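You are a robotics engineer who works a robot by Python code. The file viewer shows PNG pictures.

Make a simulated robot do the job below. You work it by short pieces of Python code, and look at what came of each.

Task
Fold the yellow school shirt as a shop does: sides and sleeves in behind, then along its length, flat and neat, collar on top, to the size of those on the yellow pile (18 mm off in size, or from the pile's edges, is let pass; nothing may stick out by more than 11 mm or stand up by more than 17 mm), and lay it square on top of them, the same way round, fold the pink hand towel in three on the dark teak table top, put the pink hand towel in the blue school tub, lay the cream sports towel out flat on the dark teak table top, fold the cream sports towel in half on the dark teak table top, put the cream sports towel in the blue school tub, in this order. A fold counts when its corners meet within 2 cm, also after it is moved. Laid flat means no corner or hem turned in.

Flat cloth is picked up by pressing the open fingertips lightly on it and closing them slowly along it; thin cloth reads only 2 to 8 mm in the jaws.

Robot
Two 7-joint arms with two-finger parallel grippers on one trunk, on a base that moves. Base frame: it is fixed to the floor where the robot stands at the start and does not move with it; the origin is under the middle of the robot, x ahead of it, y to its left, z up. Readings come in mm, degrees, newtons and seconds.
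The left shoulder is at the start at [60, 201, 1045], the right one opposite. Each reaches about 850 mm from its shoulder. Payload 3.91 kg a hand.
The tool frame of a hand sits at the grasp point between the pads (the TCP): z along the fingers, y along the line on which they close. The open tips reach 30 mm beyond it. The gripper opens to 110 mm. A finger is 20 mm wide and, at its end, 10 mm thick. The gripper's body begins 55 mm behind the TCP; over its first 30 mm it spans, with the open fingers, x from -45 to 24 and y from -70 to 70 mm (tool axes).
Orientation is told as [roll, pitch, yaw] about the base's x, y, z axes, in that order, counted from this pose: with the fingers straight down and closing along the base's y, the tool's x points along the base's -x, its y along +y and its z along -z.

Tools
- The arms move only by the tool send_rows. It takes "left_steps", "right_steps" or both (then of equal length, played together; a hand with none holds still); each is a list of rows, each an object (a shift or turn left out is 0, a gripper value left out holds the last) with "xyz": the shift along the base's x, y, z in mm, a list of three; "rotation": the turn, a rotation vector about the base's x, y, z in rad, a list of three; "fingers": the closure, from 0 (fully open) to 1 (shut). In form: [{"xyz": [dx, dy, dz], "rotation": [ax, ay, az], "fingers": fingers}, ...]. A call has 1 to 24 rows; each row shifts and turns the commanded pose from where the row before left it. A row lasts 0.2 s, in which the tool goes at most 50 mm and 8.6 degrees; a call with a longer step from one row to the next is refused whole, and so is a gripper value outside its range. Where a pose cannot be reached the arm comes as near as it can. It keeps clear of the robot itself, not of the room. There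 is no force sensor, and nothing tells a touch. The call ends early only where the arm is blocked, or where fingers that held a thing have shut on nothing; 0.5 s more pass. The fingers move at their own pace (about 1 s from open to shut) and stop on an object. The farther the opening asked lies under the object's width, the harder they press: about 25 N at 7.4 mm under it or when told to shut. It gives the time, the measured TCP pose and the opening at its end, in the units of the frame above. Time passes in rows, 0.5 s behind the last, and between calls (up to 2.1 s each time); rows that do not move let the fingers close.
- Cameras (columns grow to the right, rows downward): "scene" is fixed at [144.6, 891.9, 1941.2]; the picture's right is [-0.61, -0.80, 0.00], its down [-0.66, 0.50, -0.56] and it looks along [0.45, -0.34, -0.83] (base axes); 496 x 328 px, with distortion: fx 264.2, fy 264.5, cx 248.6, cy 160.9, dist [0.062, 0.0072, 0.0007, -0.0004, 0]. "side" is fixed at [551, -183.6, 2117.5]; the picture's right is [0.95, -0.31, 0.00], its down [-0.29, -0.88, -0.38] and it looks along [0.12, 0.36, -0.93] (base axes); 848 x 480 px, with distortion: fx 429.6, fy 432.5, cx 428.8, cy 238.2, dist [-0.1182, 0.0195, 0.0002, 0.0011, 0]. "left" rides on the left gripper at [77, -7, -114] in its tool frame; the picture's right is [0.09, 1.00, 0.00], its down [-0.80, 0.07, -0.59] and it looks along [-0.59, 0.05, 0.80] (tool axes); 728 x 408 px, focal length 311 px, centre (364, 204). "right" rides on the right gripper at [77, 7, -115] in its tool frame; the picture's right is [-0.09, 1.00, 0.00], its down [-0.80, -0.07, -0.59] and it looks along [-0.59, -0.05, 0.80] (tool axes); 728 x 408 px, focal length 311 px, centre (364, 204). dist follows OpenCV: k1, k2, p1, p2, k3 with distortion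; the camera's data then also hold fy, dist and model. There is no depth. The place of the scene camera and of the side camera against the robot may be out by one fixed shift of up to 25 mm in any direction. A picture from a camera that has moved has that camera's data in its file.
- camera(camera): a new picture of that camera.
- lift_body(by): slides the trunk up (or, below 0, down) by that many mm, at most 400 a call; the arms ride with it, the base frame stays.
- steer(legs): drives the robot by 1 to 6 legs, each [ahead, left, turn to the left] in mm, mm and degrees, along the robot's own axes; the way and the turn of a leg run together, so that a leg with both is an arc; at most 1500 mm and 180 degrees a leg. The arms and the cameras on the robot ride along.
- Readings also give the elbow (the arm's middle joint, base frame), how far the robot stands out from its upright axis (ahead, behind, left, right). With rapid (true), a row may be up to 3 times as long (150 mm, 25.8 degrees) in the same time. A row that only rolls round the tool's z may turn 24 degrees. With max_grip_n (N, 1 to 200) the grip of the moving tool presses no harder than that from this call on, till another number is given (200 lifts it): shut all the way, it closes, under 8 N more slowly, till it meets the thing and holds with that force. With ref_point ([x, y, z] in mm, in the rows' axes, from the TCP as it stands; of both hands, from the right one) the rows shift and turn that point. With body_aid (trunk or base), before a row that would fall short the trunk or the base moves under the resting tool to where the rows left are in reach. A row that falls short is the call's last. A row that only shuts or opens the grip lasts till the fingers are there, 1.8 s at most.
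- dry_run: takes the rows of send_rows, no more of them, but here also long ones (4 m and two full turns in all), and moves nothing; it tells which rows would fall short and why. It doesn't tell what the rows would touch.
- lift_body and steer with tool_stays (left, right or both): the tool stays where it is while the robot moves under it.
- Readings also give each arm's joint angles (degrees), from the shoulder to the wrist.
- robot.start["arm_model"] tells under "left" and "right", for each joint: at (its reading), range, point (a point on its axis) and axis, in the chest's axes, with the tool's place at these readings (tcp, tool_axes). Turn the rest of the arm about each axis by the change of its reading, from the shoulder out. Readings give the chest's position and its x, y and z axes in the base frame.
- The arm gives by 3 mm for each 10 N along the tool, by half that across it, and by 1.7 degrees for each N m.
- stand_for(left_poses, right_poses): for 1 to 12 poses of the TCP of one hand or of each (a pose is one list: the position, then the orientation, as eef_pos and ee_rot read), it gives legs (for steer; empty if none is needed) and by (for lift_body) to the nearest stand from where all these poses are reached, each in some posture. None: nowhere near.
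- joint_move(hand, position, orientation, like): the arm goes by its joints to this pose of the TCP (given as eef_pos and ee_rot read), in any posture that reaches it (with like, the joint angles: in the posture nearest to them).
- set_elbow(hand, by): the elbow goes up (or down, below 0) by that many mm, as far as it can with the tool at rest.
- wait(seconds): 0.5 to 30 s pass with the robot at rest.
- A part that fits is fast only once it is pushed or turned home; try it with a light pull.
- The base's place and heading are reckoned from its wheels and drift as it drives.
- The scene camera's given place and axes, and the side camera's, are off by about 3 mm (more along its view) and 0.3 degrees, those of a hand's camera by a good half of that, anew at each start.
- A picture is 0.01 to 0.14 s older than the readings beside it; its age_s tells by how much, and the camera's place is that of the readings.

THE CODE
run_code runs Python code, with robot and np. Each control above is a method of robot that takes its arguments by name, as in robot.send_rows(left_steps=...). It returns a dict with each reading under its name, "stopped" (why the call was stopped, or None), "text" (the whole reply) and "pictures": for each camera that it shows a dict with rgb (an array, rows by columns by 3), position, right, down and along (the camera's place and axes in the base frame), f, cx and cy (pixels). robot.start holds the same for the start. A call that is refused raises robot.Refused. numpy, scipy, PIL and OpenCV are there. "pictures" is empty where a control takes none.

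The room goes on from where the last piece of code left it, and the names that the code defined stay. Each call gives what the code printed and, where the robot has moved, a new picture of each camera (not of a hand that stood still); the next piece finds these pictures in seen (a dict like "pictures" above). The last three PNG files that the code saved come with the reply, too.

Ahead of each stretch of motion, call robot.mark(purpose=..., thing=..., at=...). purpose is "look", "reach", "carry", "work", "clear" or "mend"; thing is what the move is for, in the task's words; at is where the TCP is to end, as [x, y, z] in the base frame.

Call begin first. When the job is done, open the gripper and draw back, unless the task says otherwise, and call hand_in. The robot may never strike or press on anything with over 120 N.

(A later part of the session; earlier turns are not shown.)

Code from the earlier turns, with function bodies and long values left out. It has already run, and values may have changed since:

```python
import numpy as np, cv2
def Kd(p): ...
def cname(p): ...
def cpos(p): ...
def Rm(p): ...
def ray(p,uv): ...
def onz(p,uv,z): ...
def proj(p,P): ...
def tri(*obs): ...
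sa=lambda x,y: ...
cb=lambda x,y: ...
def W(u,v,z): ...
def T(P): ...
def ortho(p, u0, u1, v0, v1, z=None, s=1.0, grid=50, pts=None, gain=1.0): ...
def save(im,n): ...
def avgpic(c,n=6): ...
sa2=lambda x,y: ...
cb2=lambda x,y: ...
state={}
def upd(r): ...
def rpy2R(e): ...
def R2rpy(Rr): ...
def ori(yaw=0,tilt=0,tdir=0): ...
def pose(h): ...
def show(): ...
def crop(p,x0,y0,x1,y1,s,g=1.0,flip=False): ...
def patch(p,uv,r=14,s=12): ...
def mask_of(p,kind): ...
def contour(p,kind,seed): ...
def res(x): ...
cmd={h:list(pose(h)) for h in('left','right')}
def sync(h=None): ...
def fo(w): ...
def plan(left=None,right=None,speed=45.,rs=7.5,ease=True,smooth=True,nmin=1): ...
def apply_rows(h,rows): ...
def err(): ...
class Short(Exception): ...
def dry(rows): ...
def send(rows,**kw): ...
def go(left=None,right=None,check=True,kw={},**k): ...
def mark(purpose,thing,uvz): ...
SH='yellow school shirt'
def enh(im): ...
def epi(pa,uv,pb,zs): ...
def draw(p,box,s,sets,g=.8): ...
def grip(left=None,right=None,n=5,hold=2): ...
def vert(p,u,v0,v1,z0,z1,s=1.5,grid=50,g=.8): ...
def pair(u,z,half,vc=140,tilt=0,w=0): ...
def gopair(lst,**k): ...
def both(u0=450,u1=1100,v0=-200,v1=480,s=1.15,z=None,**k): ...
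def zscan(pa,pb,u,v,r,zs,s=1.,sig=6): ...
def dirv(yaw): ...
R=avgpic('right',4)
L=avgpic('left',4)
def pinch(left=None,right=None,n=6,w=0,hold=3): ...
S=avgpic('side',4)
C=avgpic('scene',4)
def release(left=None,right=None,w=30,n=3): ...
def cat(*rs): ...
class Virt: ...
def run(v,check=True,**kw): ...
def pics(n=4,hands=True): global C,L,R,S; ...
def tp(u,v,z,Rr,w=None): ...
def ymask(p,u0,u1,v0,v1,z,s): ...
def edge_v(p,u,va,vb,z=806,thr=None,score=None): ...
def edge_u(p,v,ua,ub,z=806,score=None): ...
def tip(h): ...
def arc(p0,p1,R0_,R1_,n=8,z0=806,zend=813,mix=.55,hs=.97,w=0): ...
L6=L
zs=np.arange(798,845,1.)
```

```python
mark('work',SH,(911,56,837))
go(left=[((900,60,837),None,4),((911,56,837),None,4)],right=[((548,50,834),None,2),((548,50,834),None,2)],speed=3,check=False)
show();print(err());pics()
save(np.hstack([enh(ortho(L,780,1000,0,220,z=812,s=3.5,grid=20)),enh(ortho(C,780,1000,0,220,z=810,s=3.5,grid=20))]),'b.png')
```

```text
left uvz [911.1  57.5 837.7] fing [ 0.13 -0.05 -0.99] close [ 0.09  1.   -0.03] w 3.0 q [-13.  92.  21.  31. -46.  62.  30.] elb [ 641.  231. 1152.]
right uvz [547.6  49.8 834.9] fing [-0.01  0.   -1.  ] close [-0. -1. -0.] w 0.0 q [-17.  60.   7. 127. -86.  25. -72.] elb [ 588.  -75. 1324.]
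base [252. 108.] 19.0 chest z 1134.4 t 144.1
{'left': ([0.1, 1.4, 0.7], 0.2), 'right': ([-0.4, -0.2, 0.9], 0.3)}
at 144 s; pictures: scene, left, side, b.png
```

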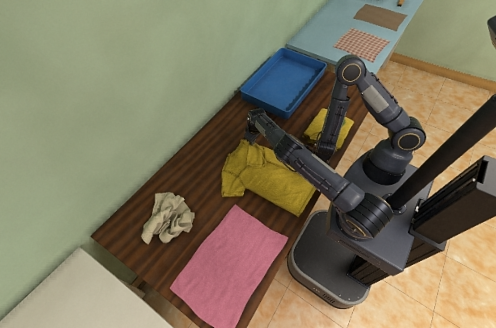

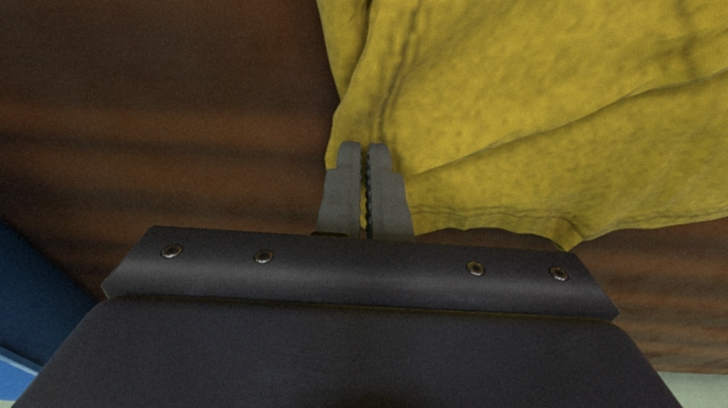

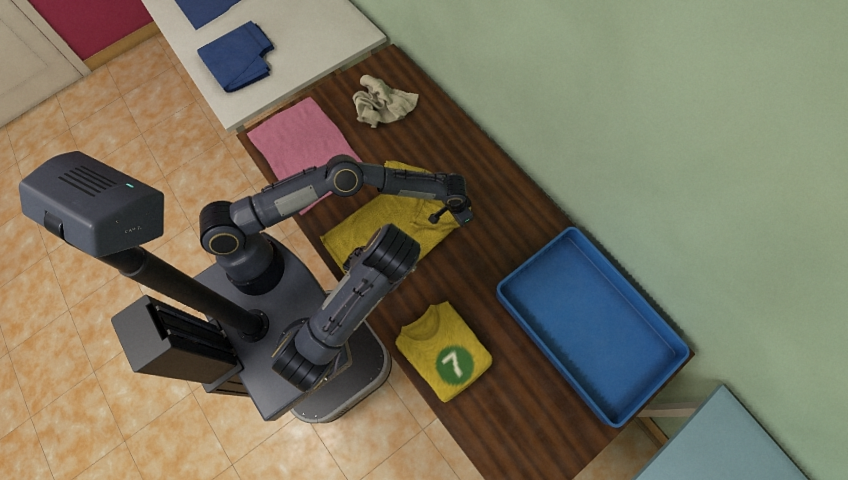

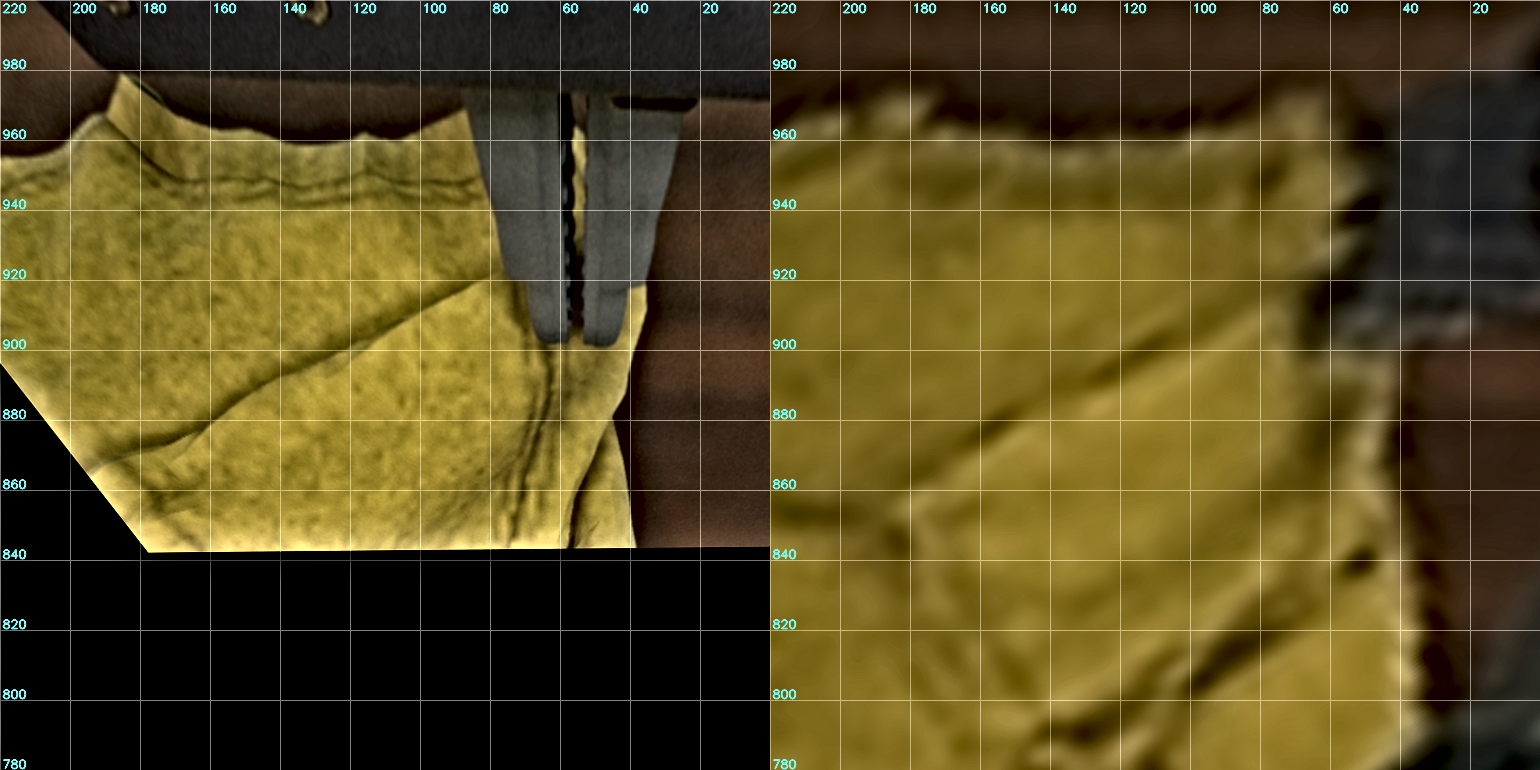

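```python
oP=ori(-64,15,-64)
mark('mend',SH,tp(918,84,850,oP)[0])
go(left=[((908,60,862),None,10),tp(915,86,865,oP,36)],speed=25);show();pics()
L7=L
save(np.hstack([enh(ortho(L,800,1000,0,200,z=812,s=3.8,grid=20)),enh(ortho(C,800,1000,0,200,z=812,s=3.8,grid=20))]),'b.png')
```

```text
left uvz [911.7  94.1 893. ] fing [ 0.12 -0.23 -0.97] close [0.9  0.43 0.  ] w 34.7 q [ -1.  81.  34.  46. -50.  59. -31.] elb [ 646.  318. 1188.]
right uvz [547.7  49.8 834.9] fing [-0.01  0.   -1.  ] close [-0. -1. -0.] w 0.0 q [-17.  60.   7. 127. -87.  25. -72.] elb [ 588.  -75. 1324.]
base [252. 108.] 19.0 chest z 1134.4 t 146.6
at 147 s; pictures: scene, left, side, b.png
```

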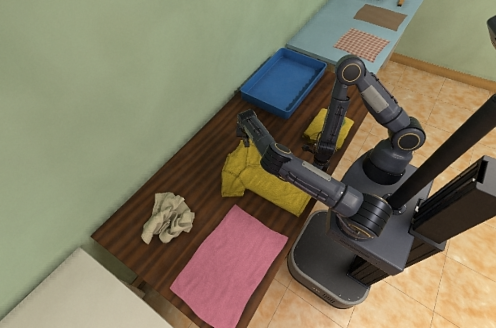

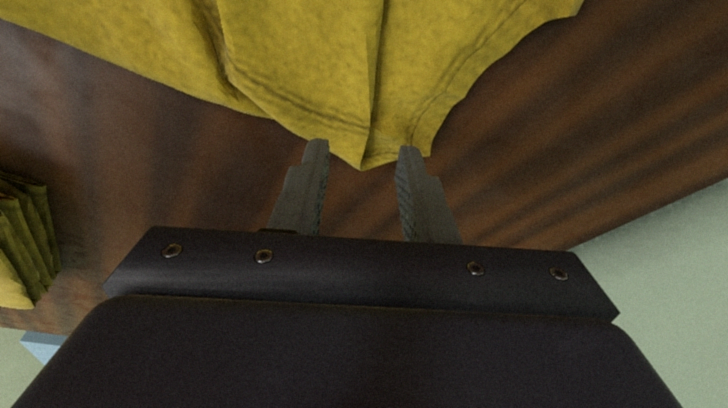

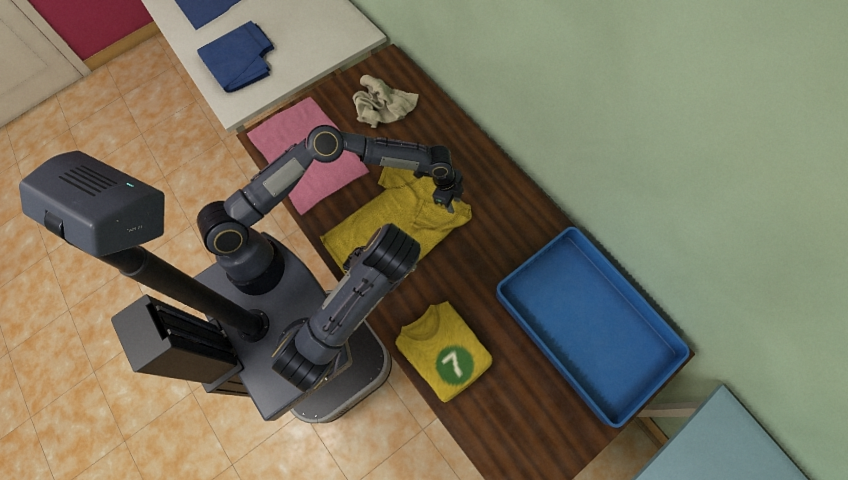

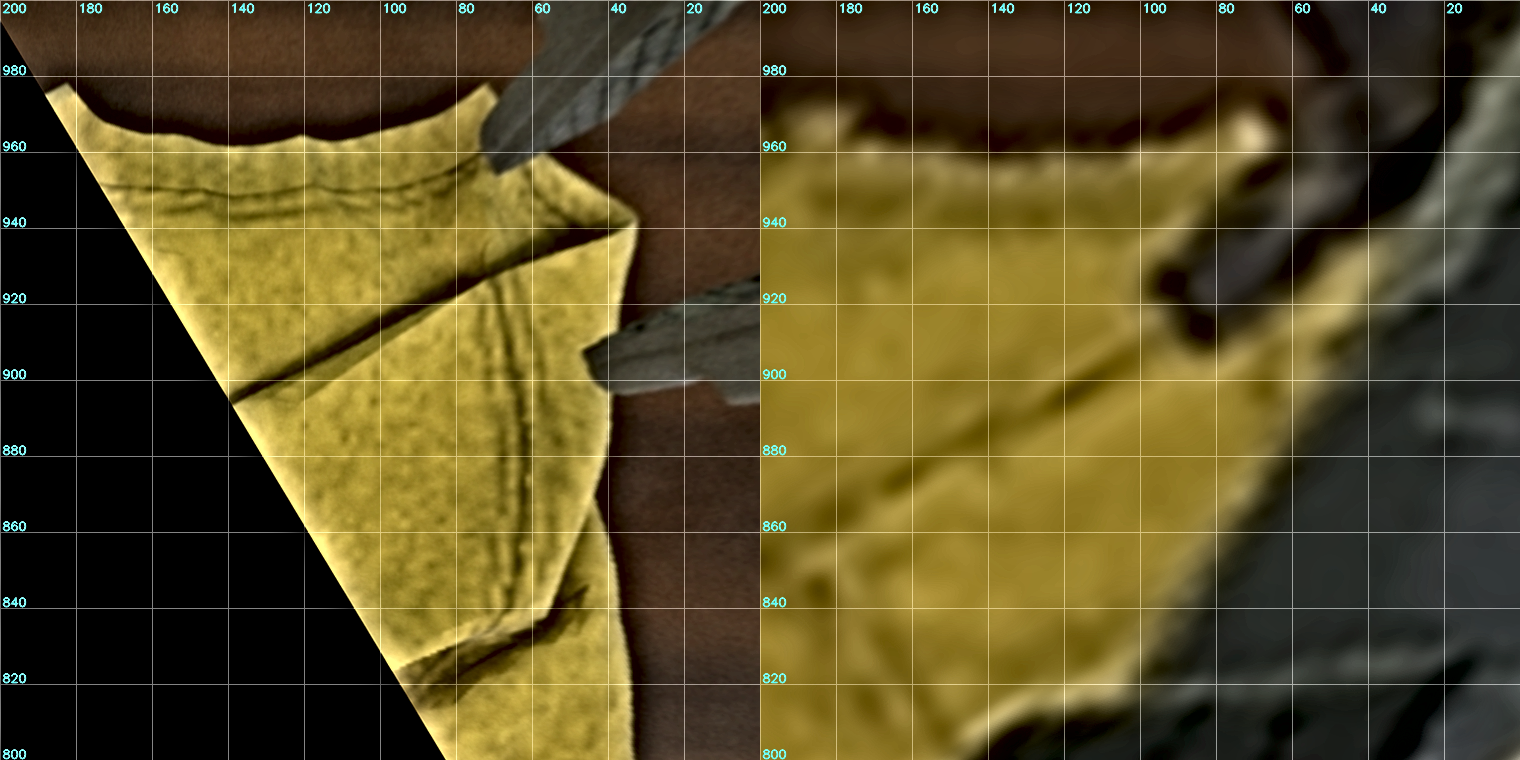

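```python
with Virt() as v:
    v.add(plan(left=[tp(919,80,830,oP,32),tp(919,79,809,oP,32)],speed=20))
run(v)
pinch(left=(-3,-1.5,0));show()
assert state['left_grip_width']>1.5
go(left=[tp(922,72,825,oP,0),tp(930,58,846,oP,0)],speed=10);show();print(err());pics()
save(np.hstack([enh(ortho(L,760,1000,0,200,z=812,s=3.5,grid=20)),enh(ortho(C,760,1000,0,200,z=812,s=3.5,grid=20))]),'b.png')
```

```text
left uvz [913.6  86.  837.7] fing [ 0.11 -0.24 -0.97] close [ 0.9   0.44 -0.  ] w 2.3 q [ -1.  88.  33.  41. -50.  56. -33.] elb [ 650.  302. 1150.]
right uvz [547.7  49.8 834.9] fing [-0.01  0.   -1.  ] close [-0. -1. -0.] w 0.0 q [-17.  60.   7. 127. -87.  25. -72.] elb [ 588.  -75. 1324.]
base [252. 108.] 19.0 chest z 1134.4 t 151.7
left uvz [926.9  66.1 874.1] fing [ 0.11 -0.24 -0.97] close [ 0.9   0.44 -0.  ] w 2.3 q [ -5.  88.  36.  33. -50.  62. -34.] elb [ 649.  280. 1155.]
right uvz [547.7  49.8 834.9] fing [-0.01  0.   -1.  ] close [-0. -1. -0.] w 0.0 q [-17.  60.   7. 126. -87.  25. -71.] elb [ 589.  -75. 1324.]
base [252. 108.] 19.0 chest z 1136.1 t 153.5
{'left': ([0.3, 1.1, -0.9], 0.3), 'right': ([-0.3, -0.2, 0.9], 0.3)}
at 154 s; pictures: scene, left, side, b.png
```

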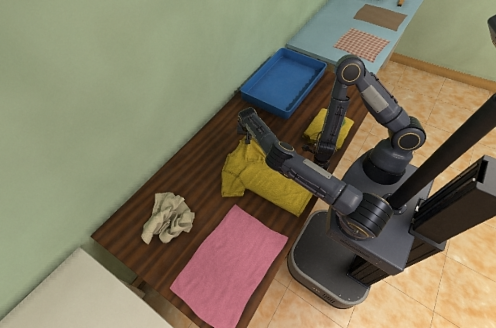

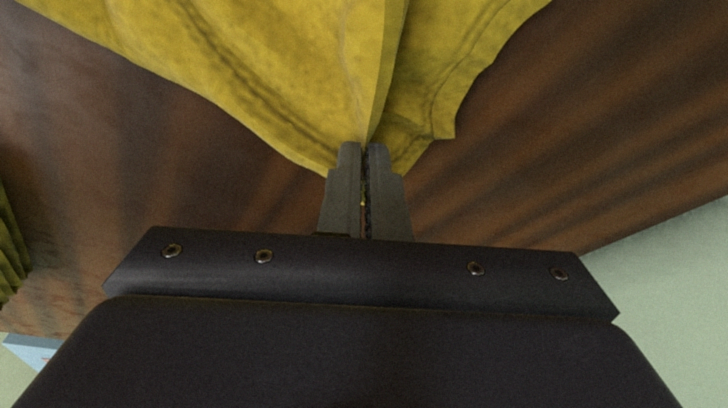

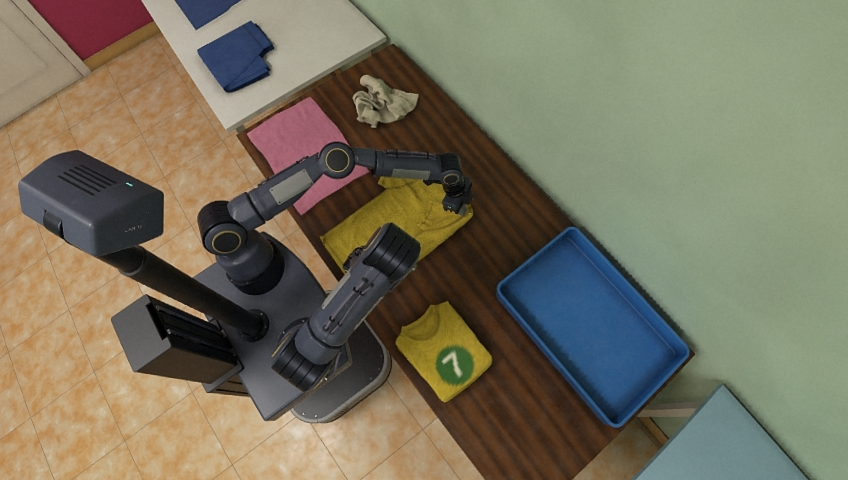

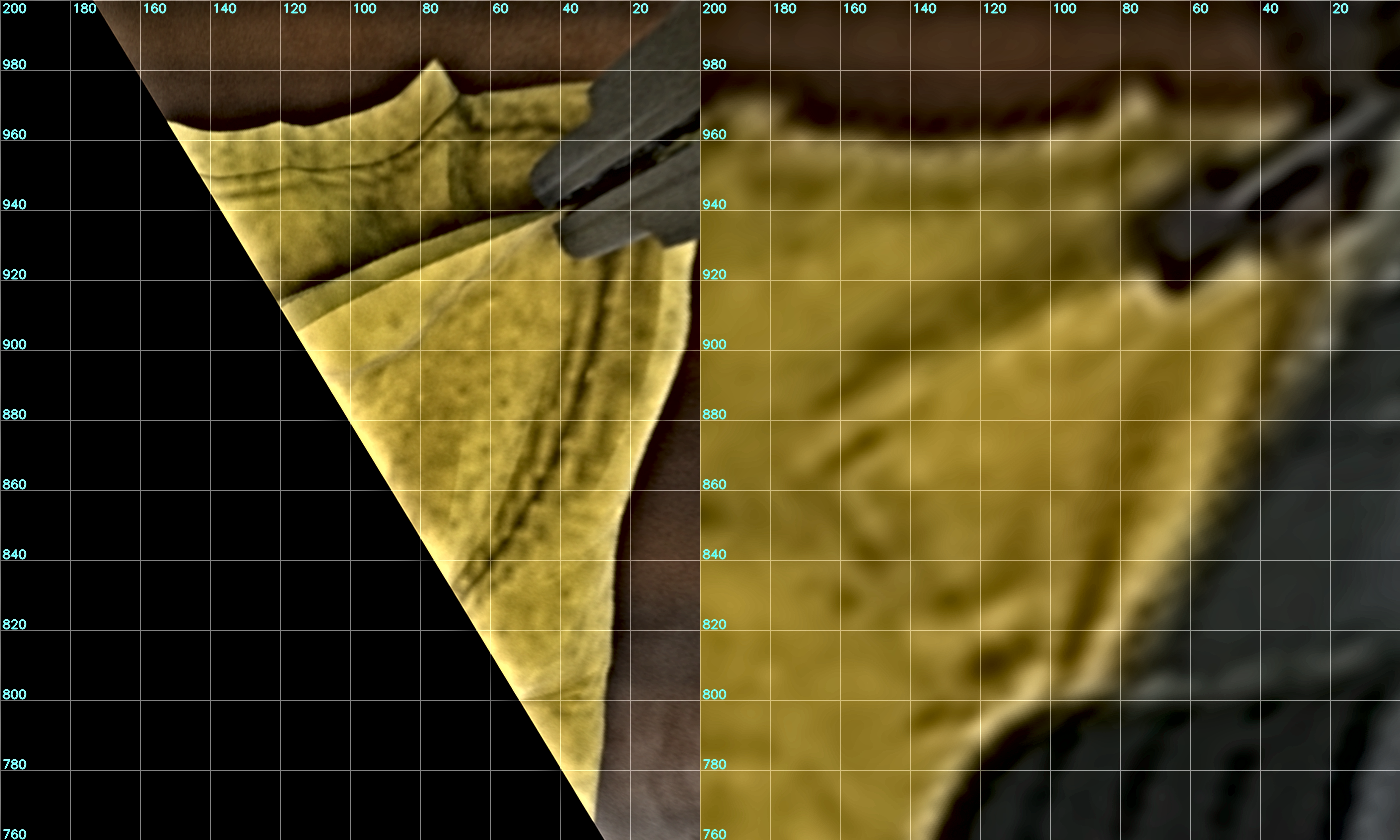

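```python
with Virt() as v:
    v.add(plan(left=[tp(927,70,834,oP,0),tp(921,80,812,oP,0)],speed=10))
    v.add(release(left=(9,4.5,1),w=22,n=4))
run(v)
mark('reach',SH,(850,300,960))
go(left=[tp(932,88,850,oP,24),((860,180,950),ori(-40,5,-40),60)],right=[((548,55,870),None,10),((545,130,930),None,50)],speed=40);show();pics()
save(np.hstack([enh(ortho(L,740,1000,0,240,z=812,s=3.2,grid=20)),enh(ortho(S,740,1000,0,240,z=810,s=3.2,grid=20))]),'b.png');save(both(),'a.png')
```

```text
left uvz [859.4 182.1 948.8] fing [ 0.07 -0.06 -1.  ] close [0.64 0.77 0.  ] w 60.3 q [  3.  63.  28.  67. -50.  62.  -2.] elb [ 614.  372. 1273.]
right uvz [544.6 130.2 930.1] fing [ 0.  0. -1.] close [-0. -1. -0.] w 49.7 q [-22.  51.  25. 121. -57.  42. -87.] elb [ 552.  -79. 1369.]
base [252. 108.] 19.0 chest z 1135.1 t 157.7
at 158 s; pictures: scene, right, left, side, b.png, a.png
```

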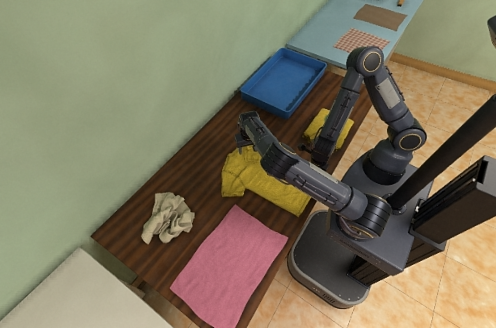

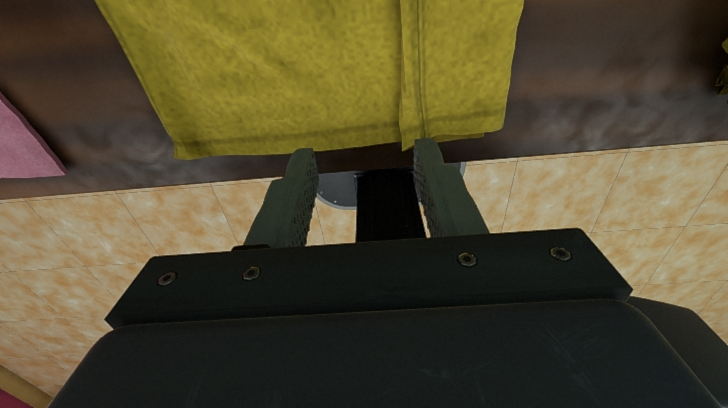

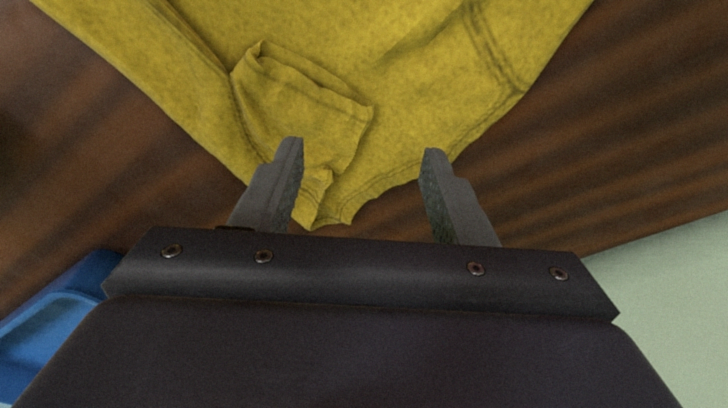

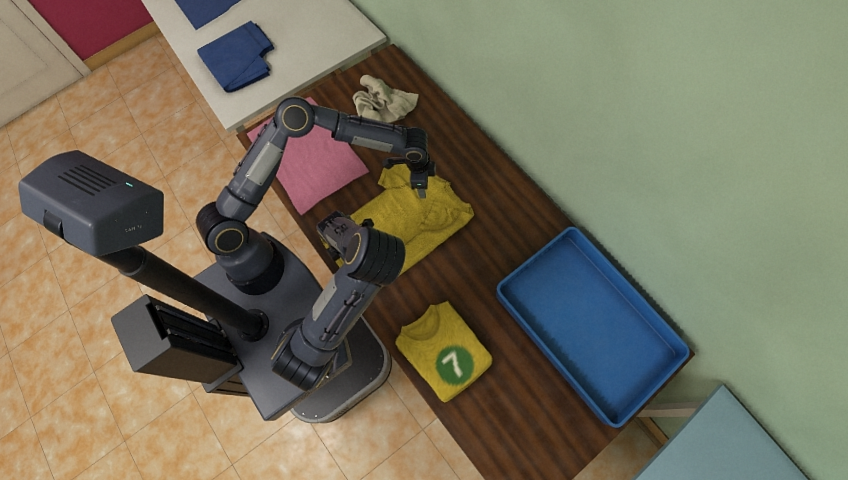

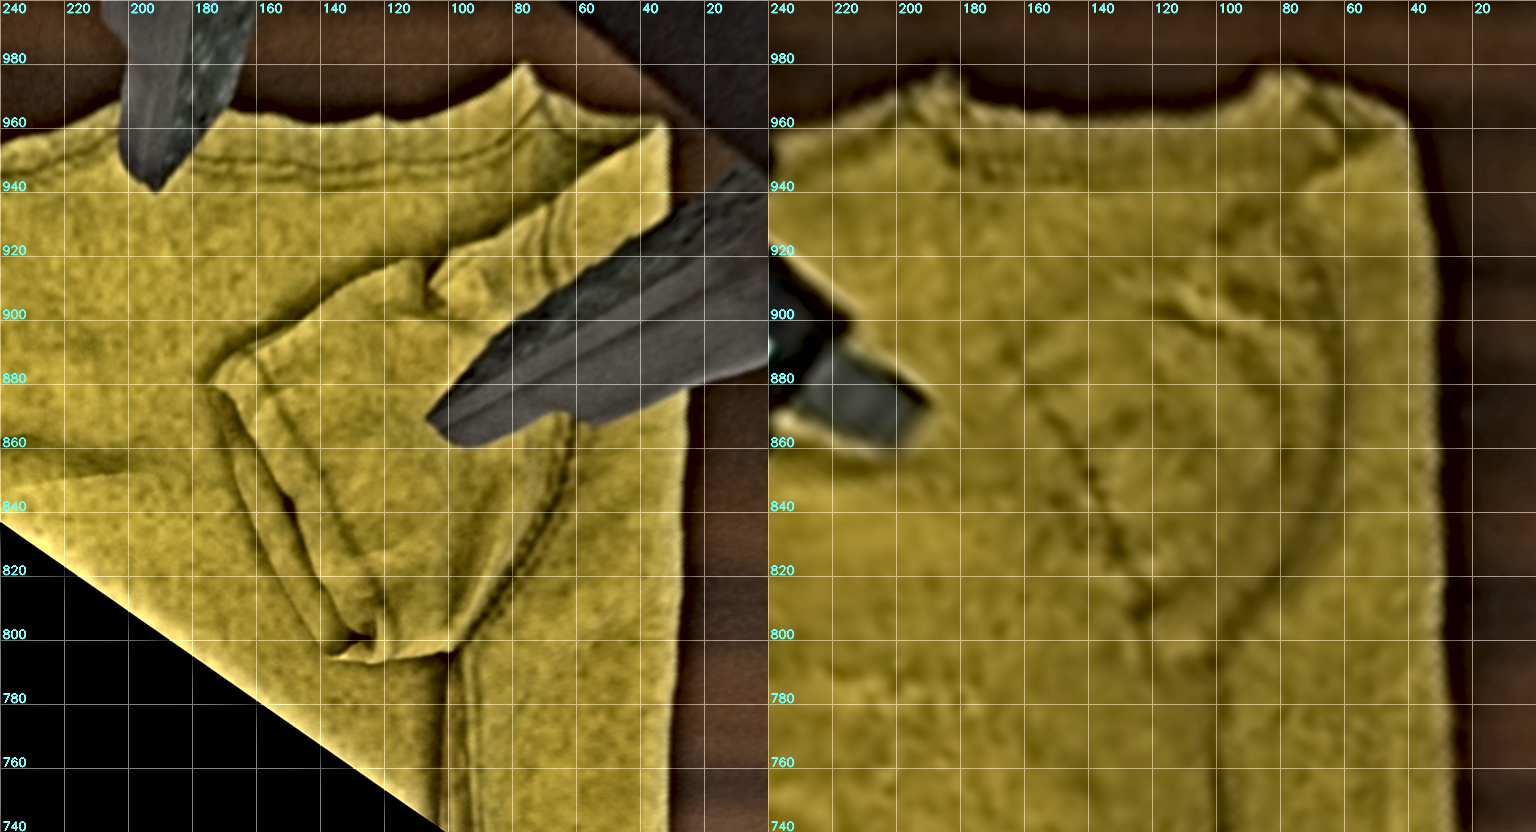

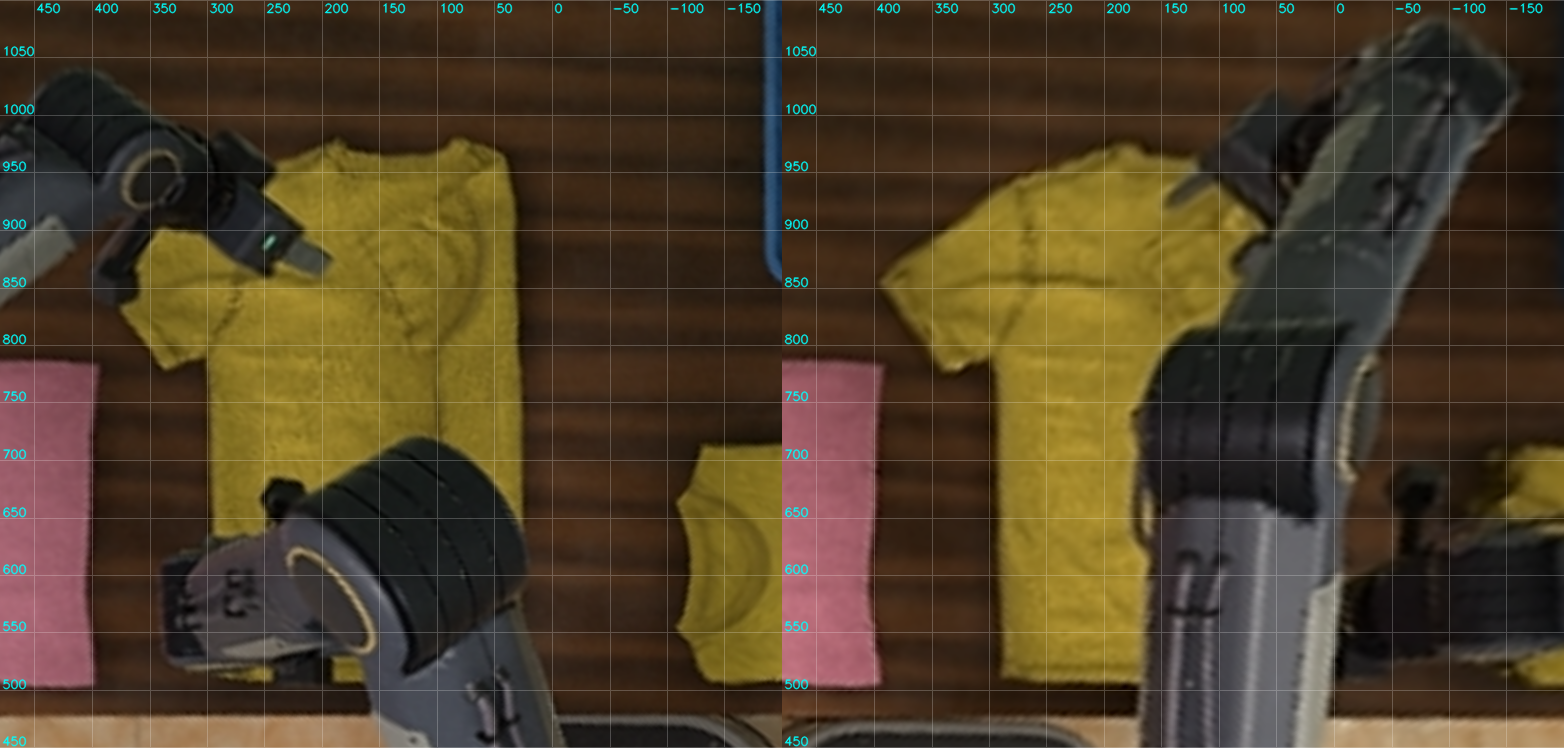

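```python
mark('work',SH,(836,153,840))
with Virt() as v:
    v.add(plan(left=[((848,132,870),ori(-62),30),((846,134,840),ori(-64),30),((836,154,839.5),None,30),((835,165,875),None,30)],speed=22))
run(v)
mark('reach',SH,(850,385,930))
go(left=[((845,380,930),ori(0),60)],right=[((535,270,915),ori(180),50)],speed=40);show();print(err());pics()
save(np.hstack([enh(ortho(L,740,1000,20,430,z=808,s=2.4,grid=20)),enh(ortho(R,470,730,130,360,z=807,s=2.4,grid=20))]),'b.png');save(both(),'a.png')
```

```text
left uvz [844.9 381.4 929.4] fing [ 0.   -0.01 -1.  ] close [-0.    1.   -0.01] w 58.4 q [ 18.  55.  20.  70. -42.  61.  16.] elb [ 578.  455. 1286.]
right uvz [535.1 270.3 914.1] fing [ 0.  0. -1.] close [-0. -1. -0.] w 49.7 q [-36.  67.  27.  98. -53.  50. -83.] elb [ 561.   32. 1322.]
base [252. 108.] 19.0 chest z 1134.5 t 163.2
{'left': ([-0.1, 1.4, -0.6], 0.4), 'right': ([0.1, 0.3, -0.9], 0.2)}
at 163 s; pictures: scene, right, left, side, b.png, a.png
```

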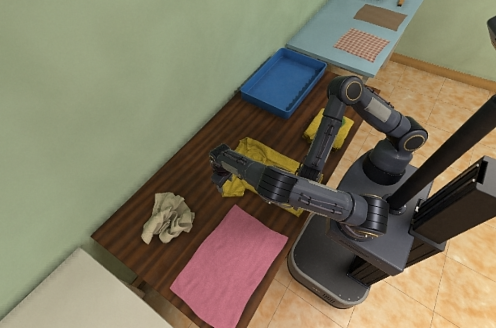

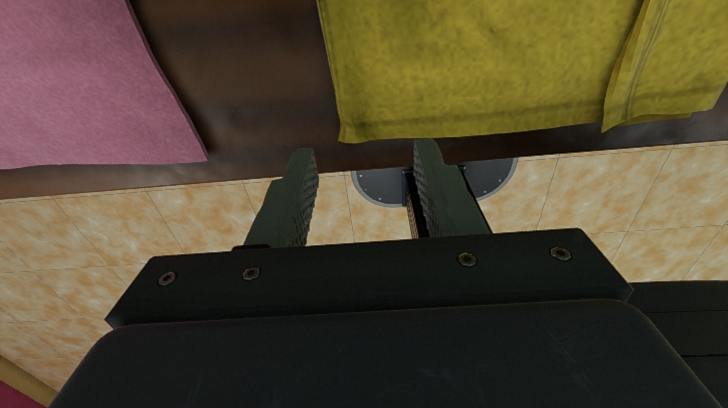

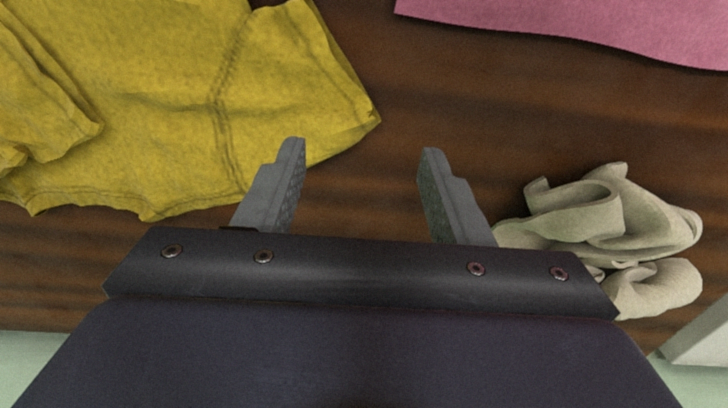

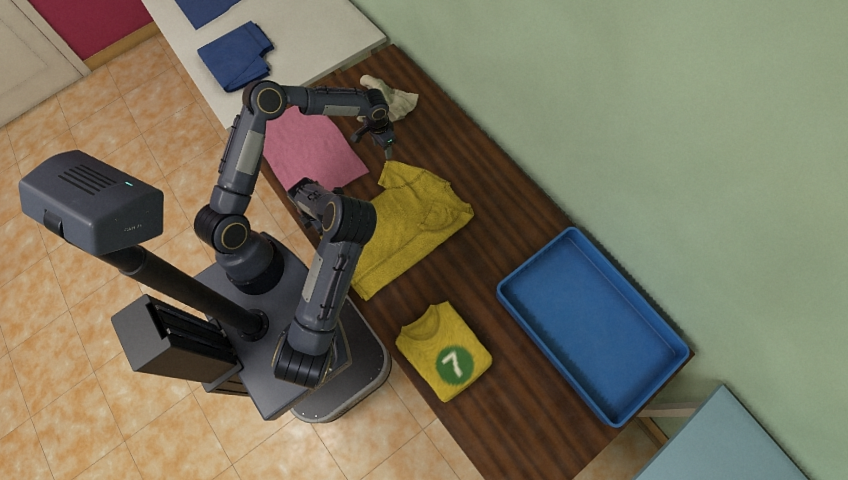

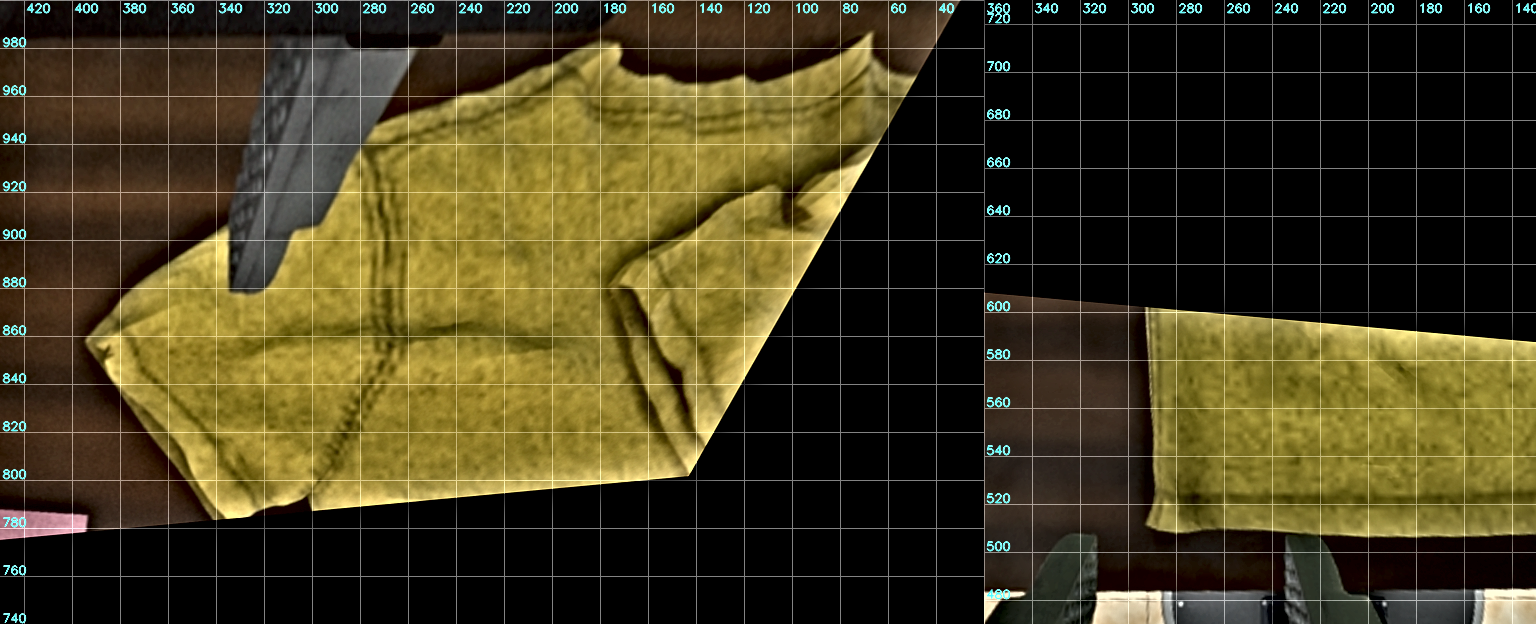

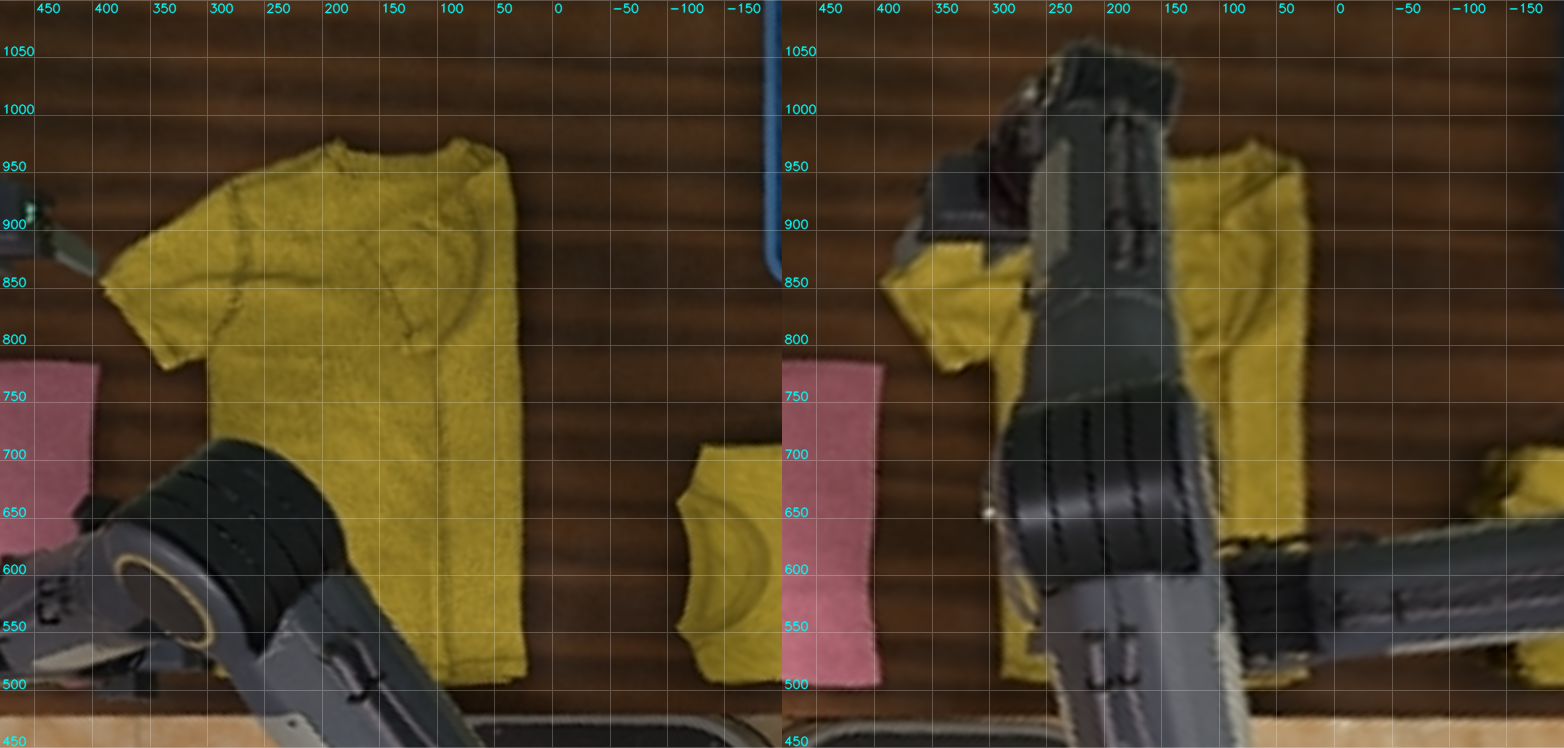

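```python
mark('reach',SH,(857,374,833))
go(left=[((857,386,865),ori(-2),32),((857,386.5,833.2),None,32)],right=[((527,283,865),None,32),((527,283.5,832.5),None,32)],speed=25);print(err())
pinch(left=(0,-13,-.4),right=(0,-13,-.4));show();print(err());pics()
save(np.hstack([enh(ortho(L,780,960,250,430,z=807,s=3,grid=20)),enh(ortho(R,470,650,170,350,z=807,s=3,grid=20))]),'b.png')
```

```text
{'left': ([0.3, 0.9, -0.4], 0.2), 'right': ([-0.1, 0.5, 0.2], 0.2)}
left uvz [857.3 375.4 832.5] fing [ 0. -0. -1.] close [ 0.03  1.   -0.  ] w 2.5 q [ 19.  68.  17.  63. -45.  54.  14.] elb [ 611.  446. 1219.]
right uvz [526.7 271.8 832.7] fing [-0. -0. -1.] close [-0. -1.  0.] w 4.3 q [-39.  77.  20.  96. -59.  41. -78.] elb [ 567.   72. 1276.]
base [252. 108.] 19.0 chest z 1134.6 t 167.1
{'left': ([0.3, 1.9, -0.3], 0.1), 'right': ([-0.3, 1.3, 0.6], 0.2)}
at 167 s; pictures: scene, right, left, side, b.png
```

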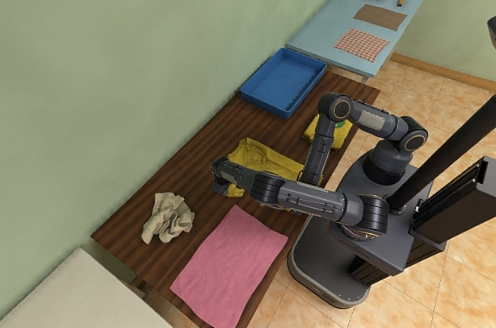

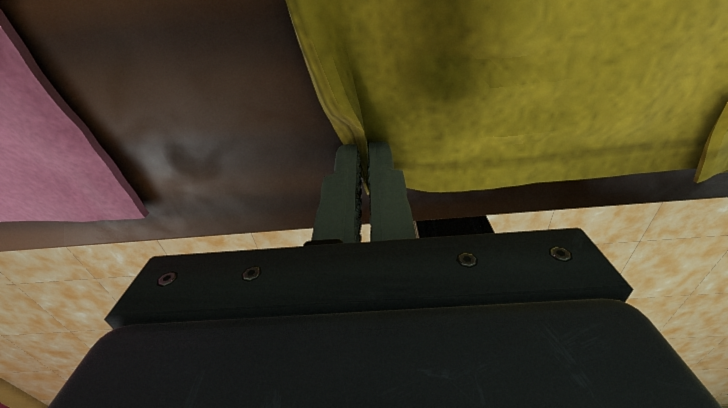

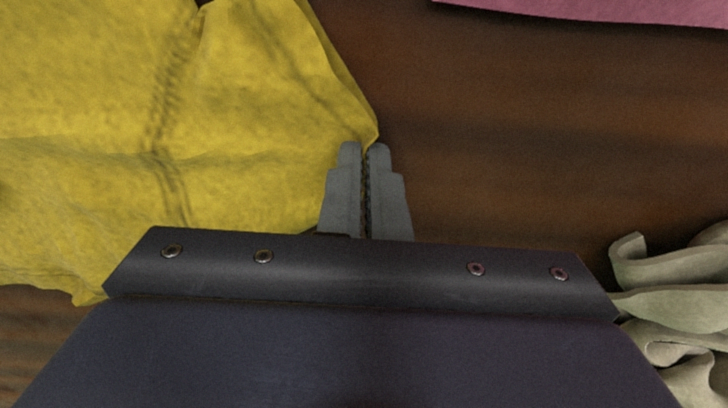

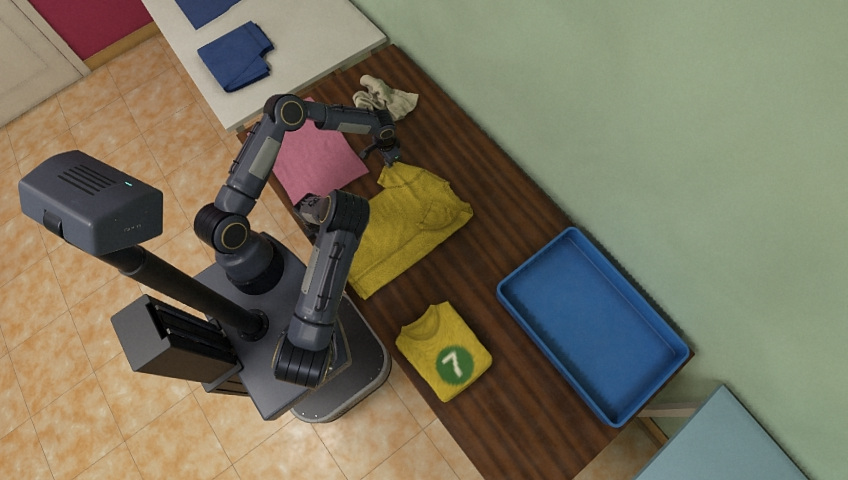

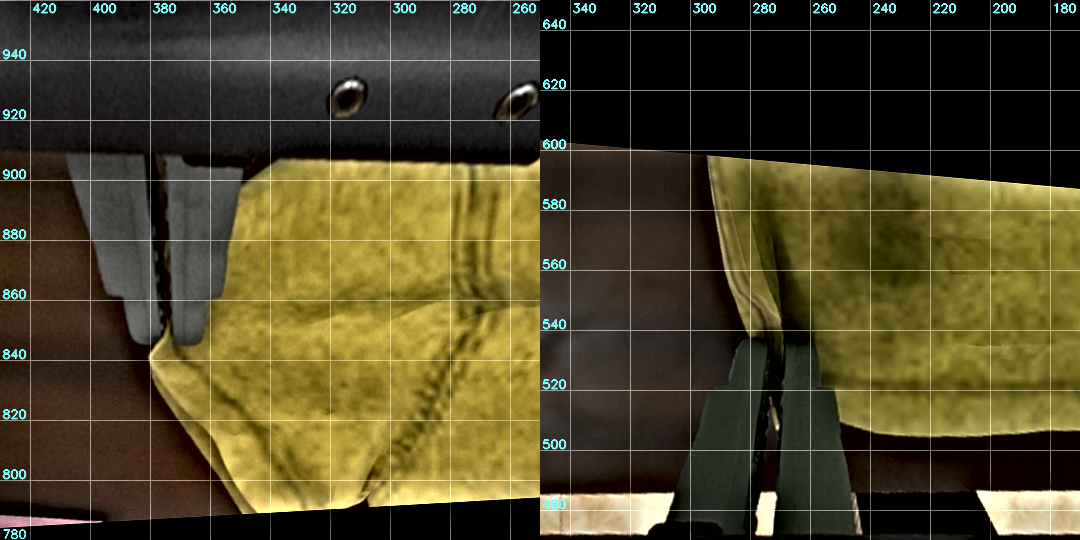

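```python
mark('work',SH,(865,77,848))
go(left=arc(tip('left'),(865,76),cmd['left'][1],ori(2),z0=805,zend=819,hs=1.0),right=arc(tip('right'),(528,162),cmd['right'][1],ori(180),z0=805,zend=812,hs=1.0),speed=22)
show();print(err());pics();save(both(),'a.png')
save(np.hstack([enh(ortho(L,780,1000,0,260,z=812,s=3,grid=20)),enh(ortho(R,470,690,0,260,z=809,s=3,grid=20))]),'b.png')
```

```text
left uvz [865.3  77.4 848.2] fing [ 0.01  0.   -1.  ] close [-0.04  1.    0.  ] w 2.5 q [-12.  84.  19.  45. -43.  64.  41.] elb [ 641.  253. 1189.]
right uvz [527.9 162.1 841.3] fing [ 0. -0. -1.] close [-0. -1.  0.] w 2.9 q [-33.  66.  13. 116. -69.  29. -72.] elb [ 569.   16. 1319.]
base [252. 108.] 19.0 chest z 1134.8 t 172.4
{'left': ([0.3, 1.4, -0.8], 0.5), 'right': ([-0.1, 0.1, -0.7], 0.3)}
at 172 s; pictures: scene, right, left, side, a.png, b.png
```

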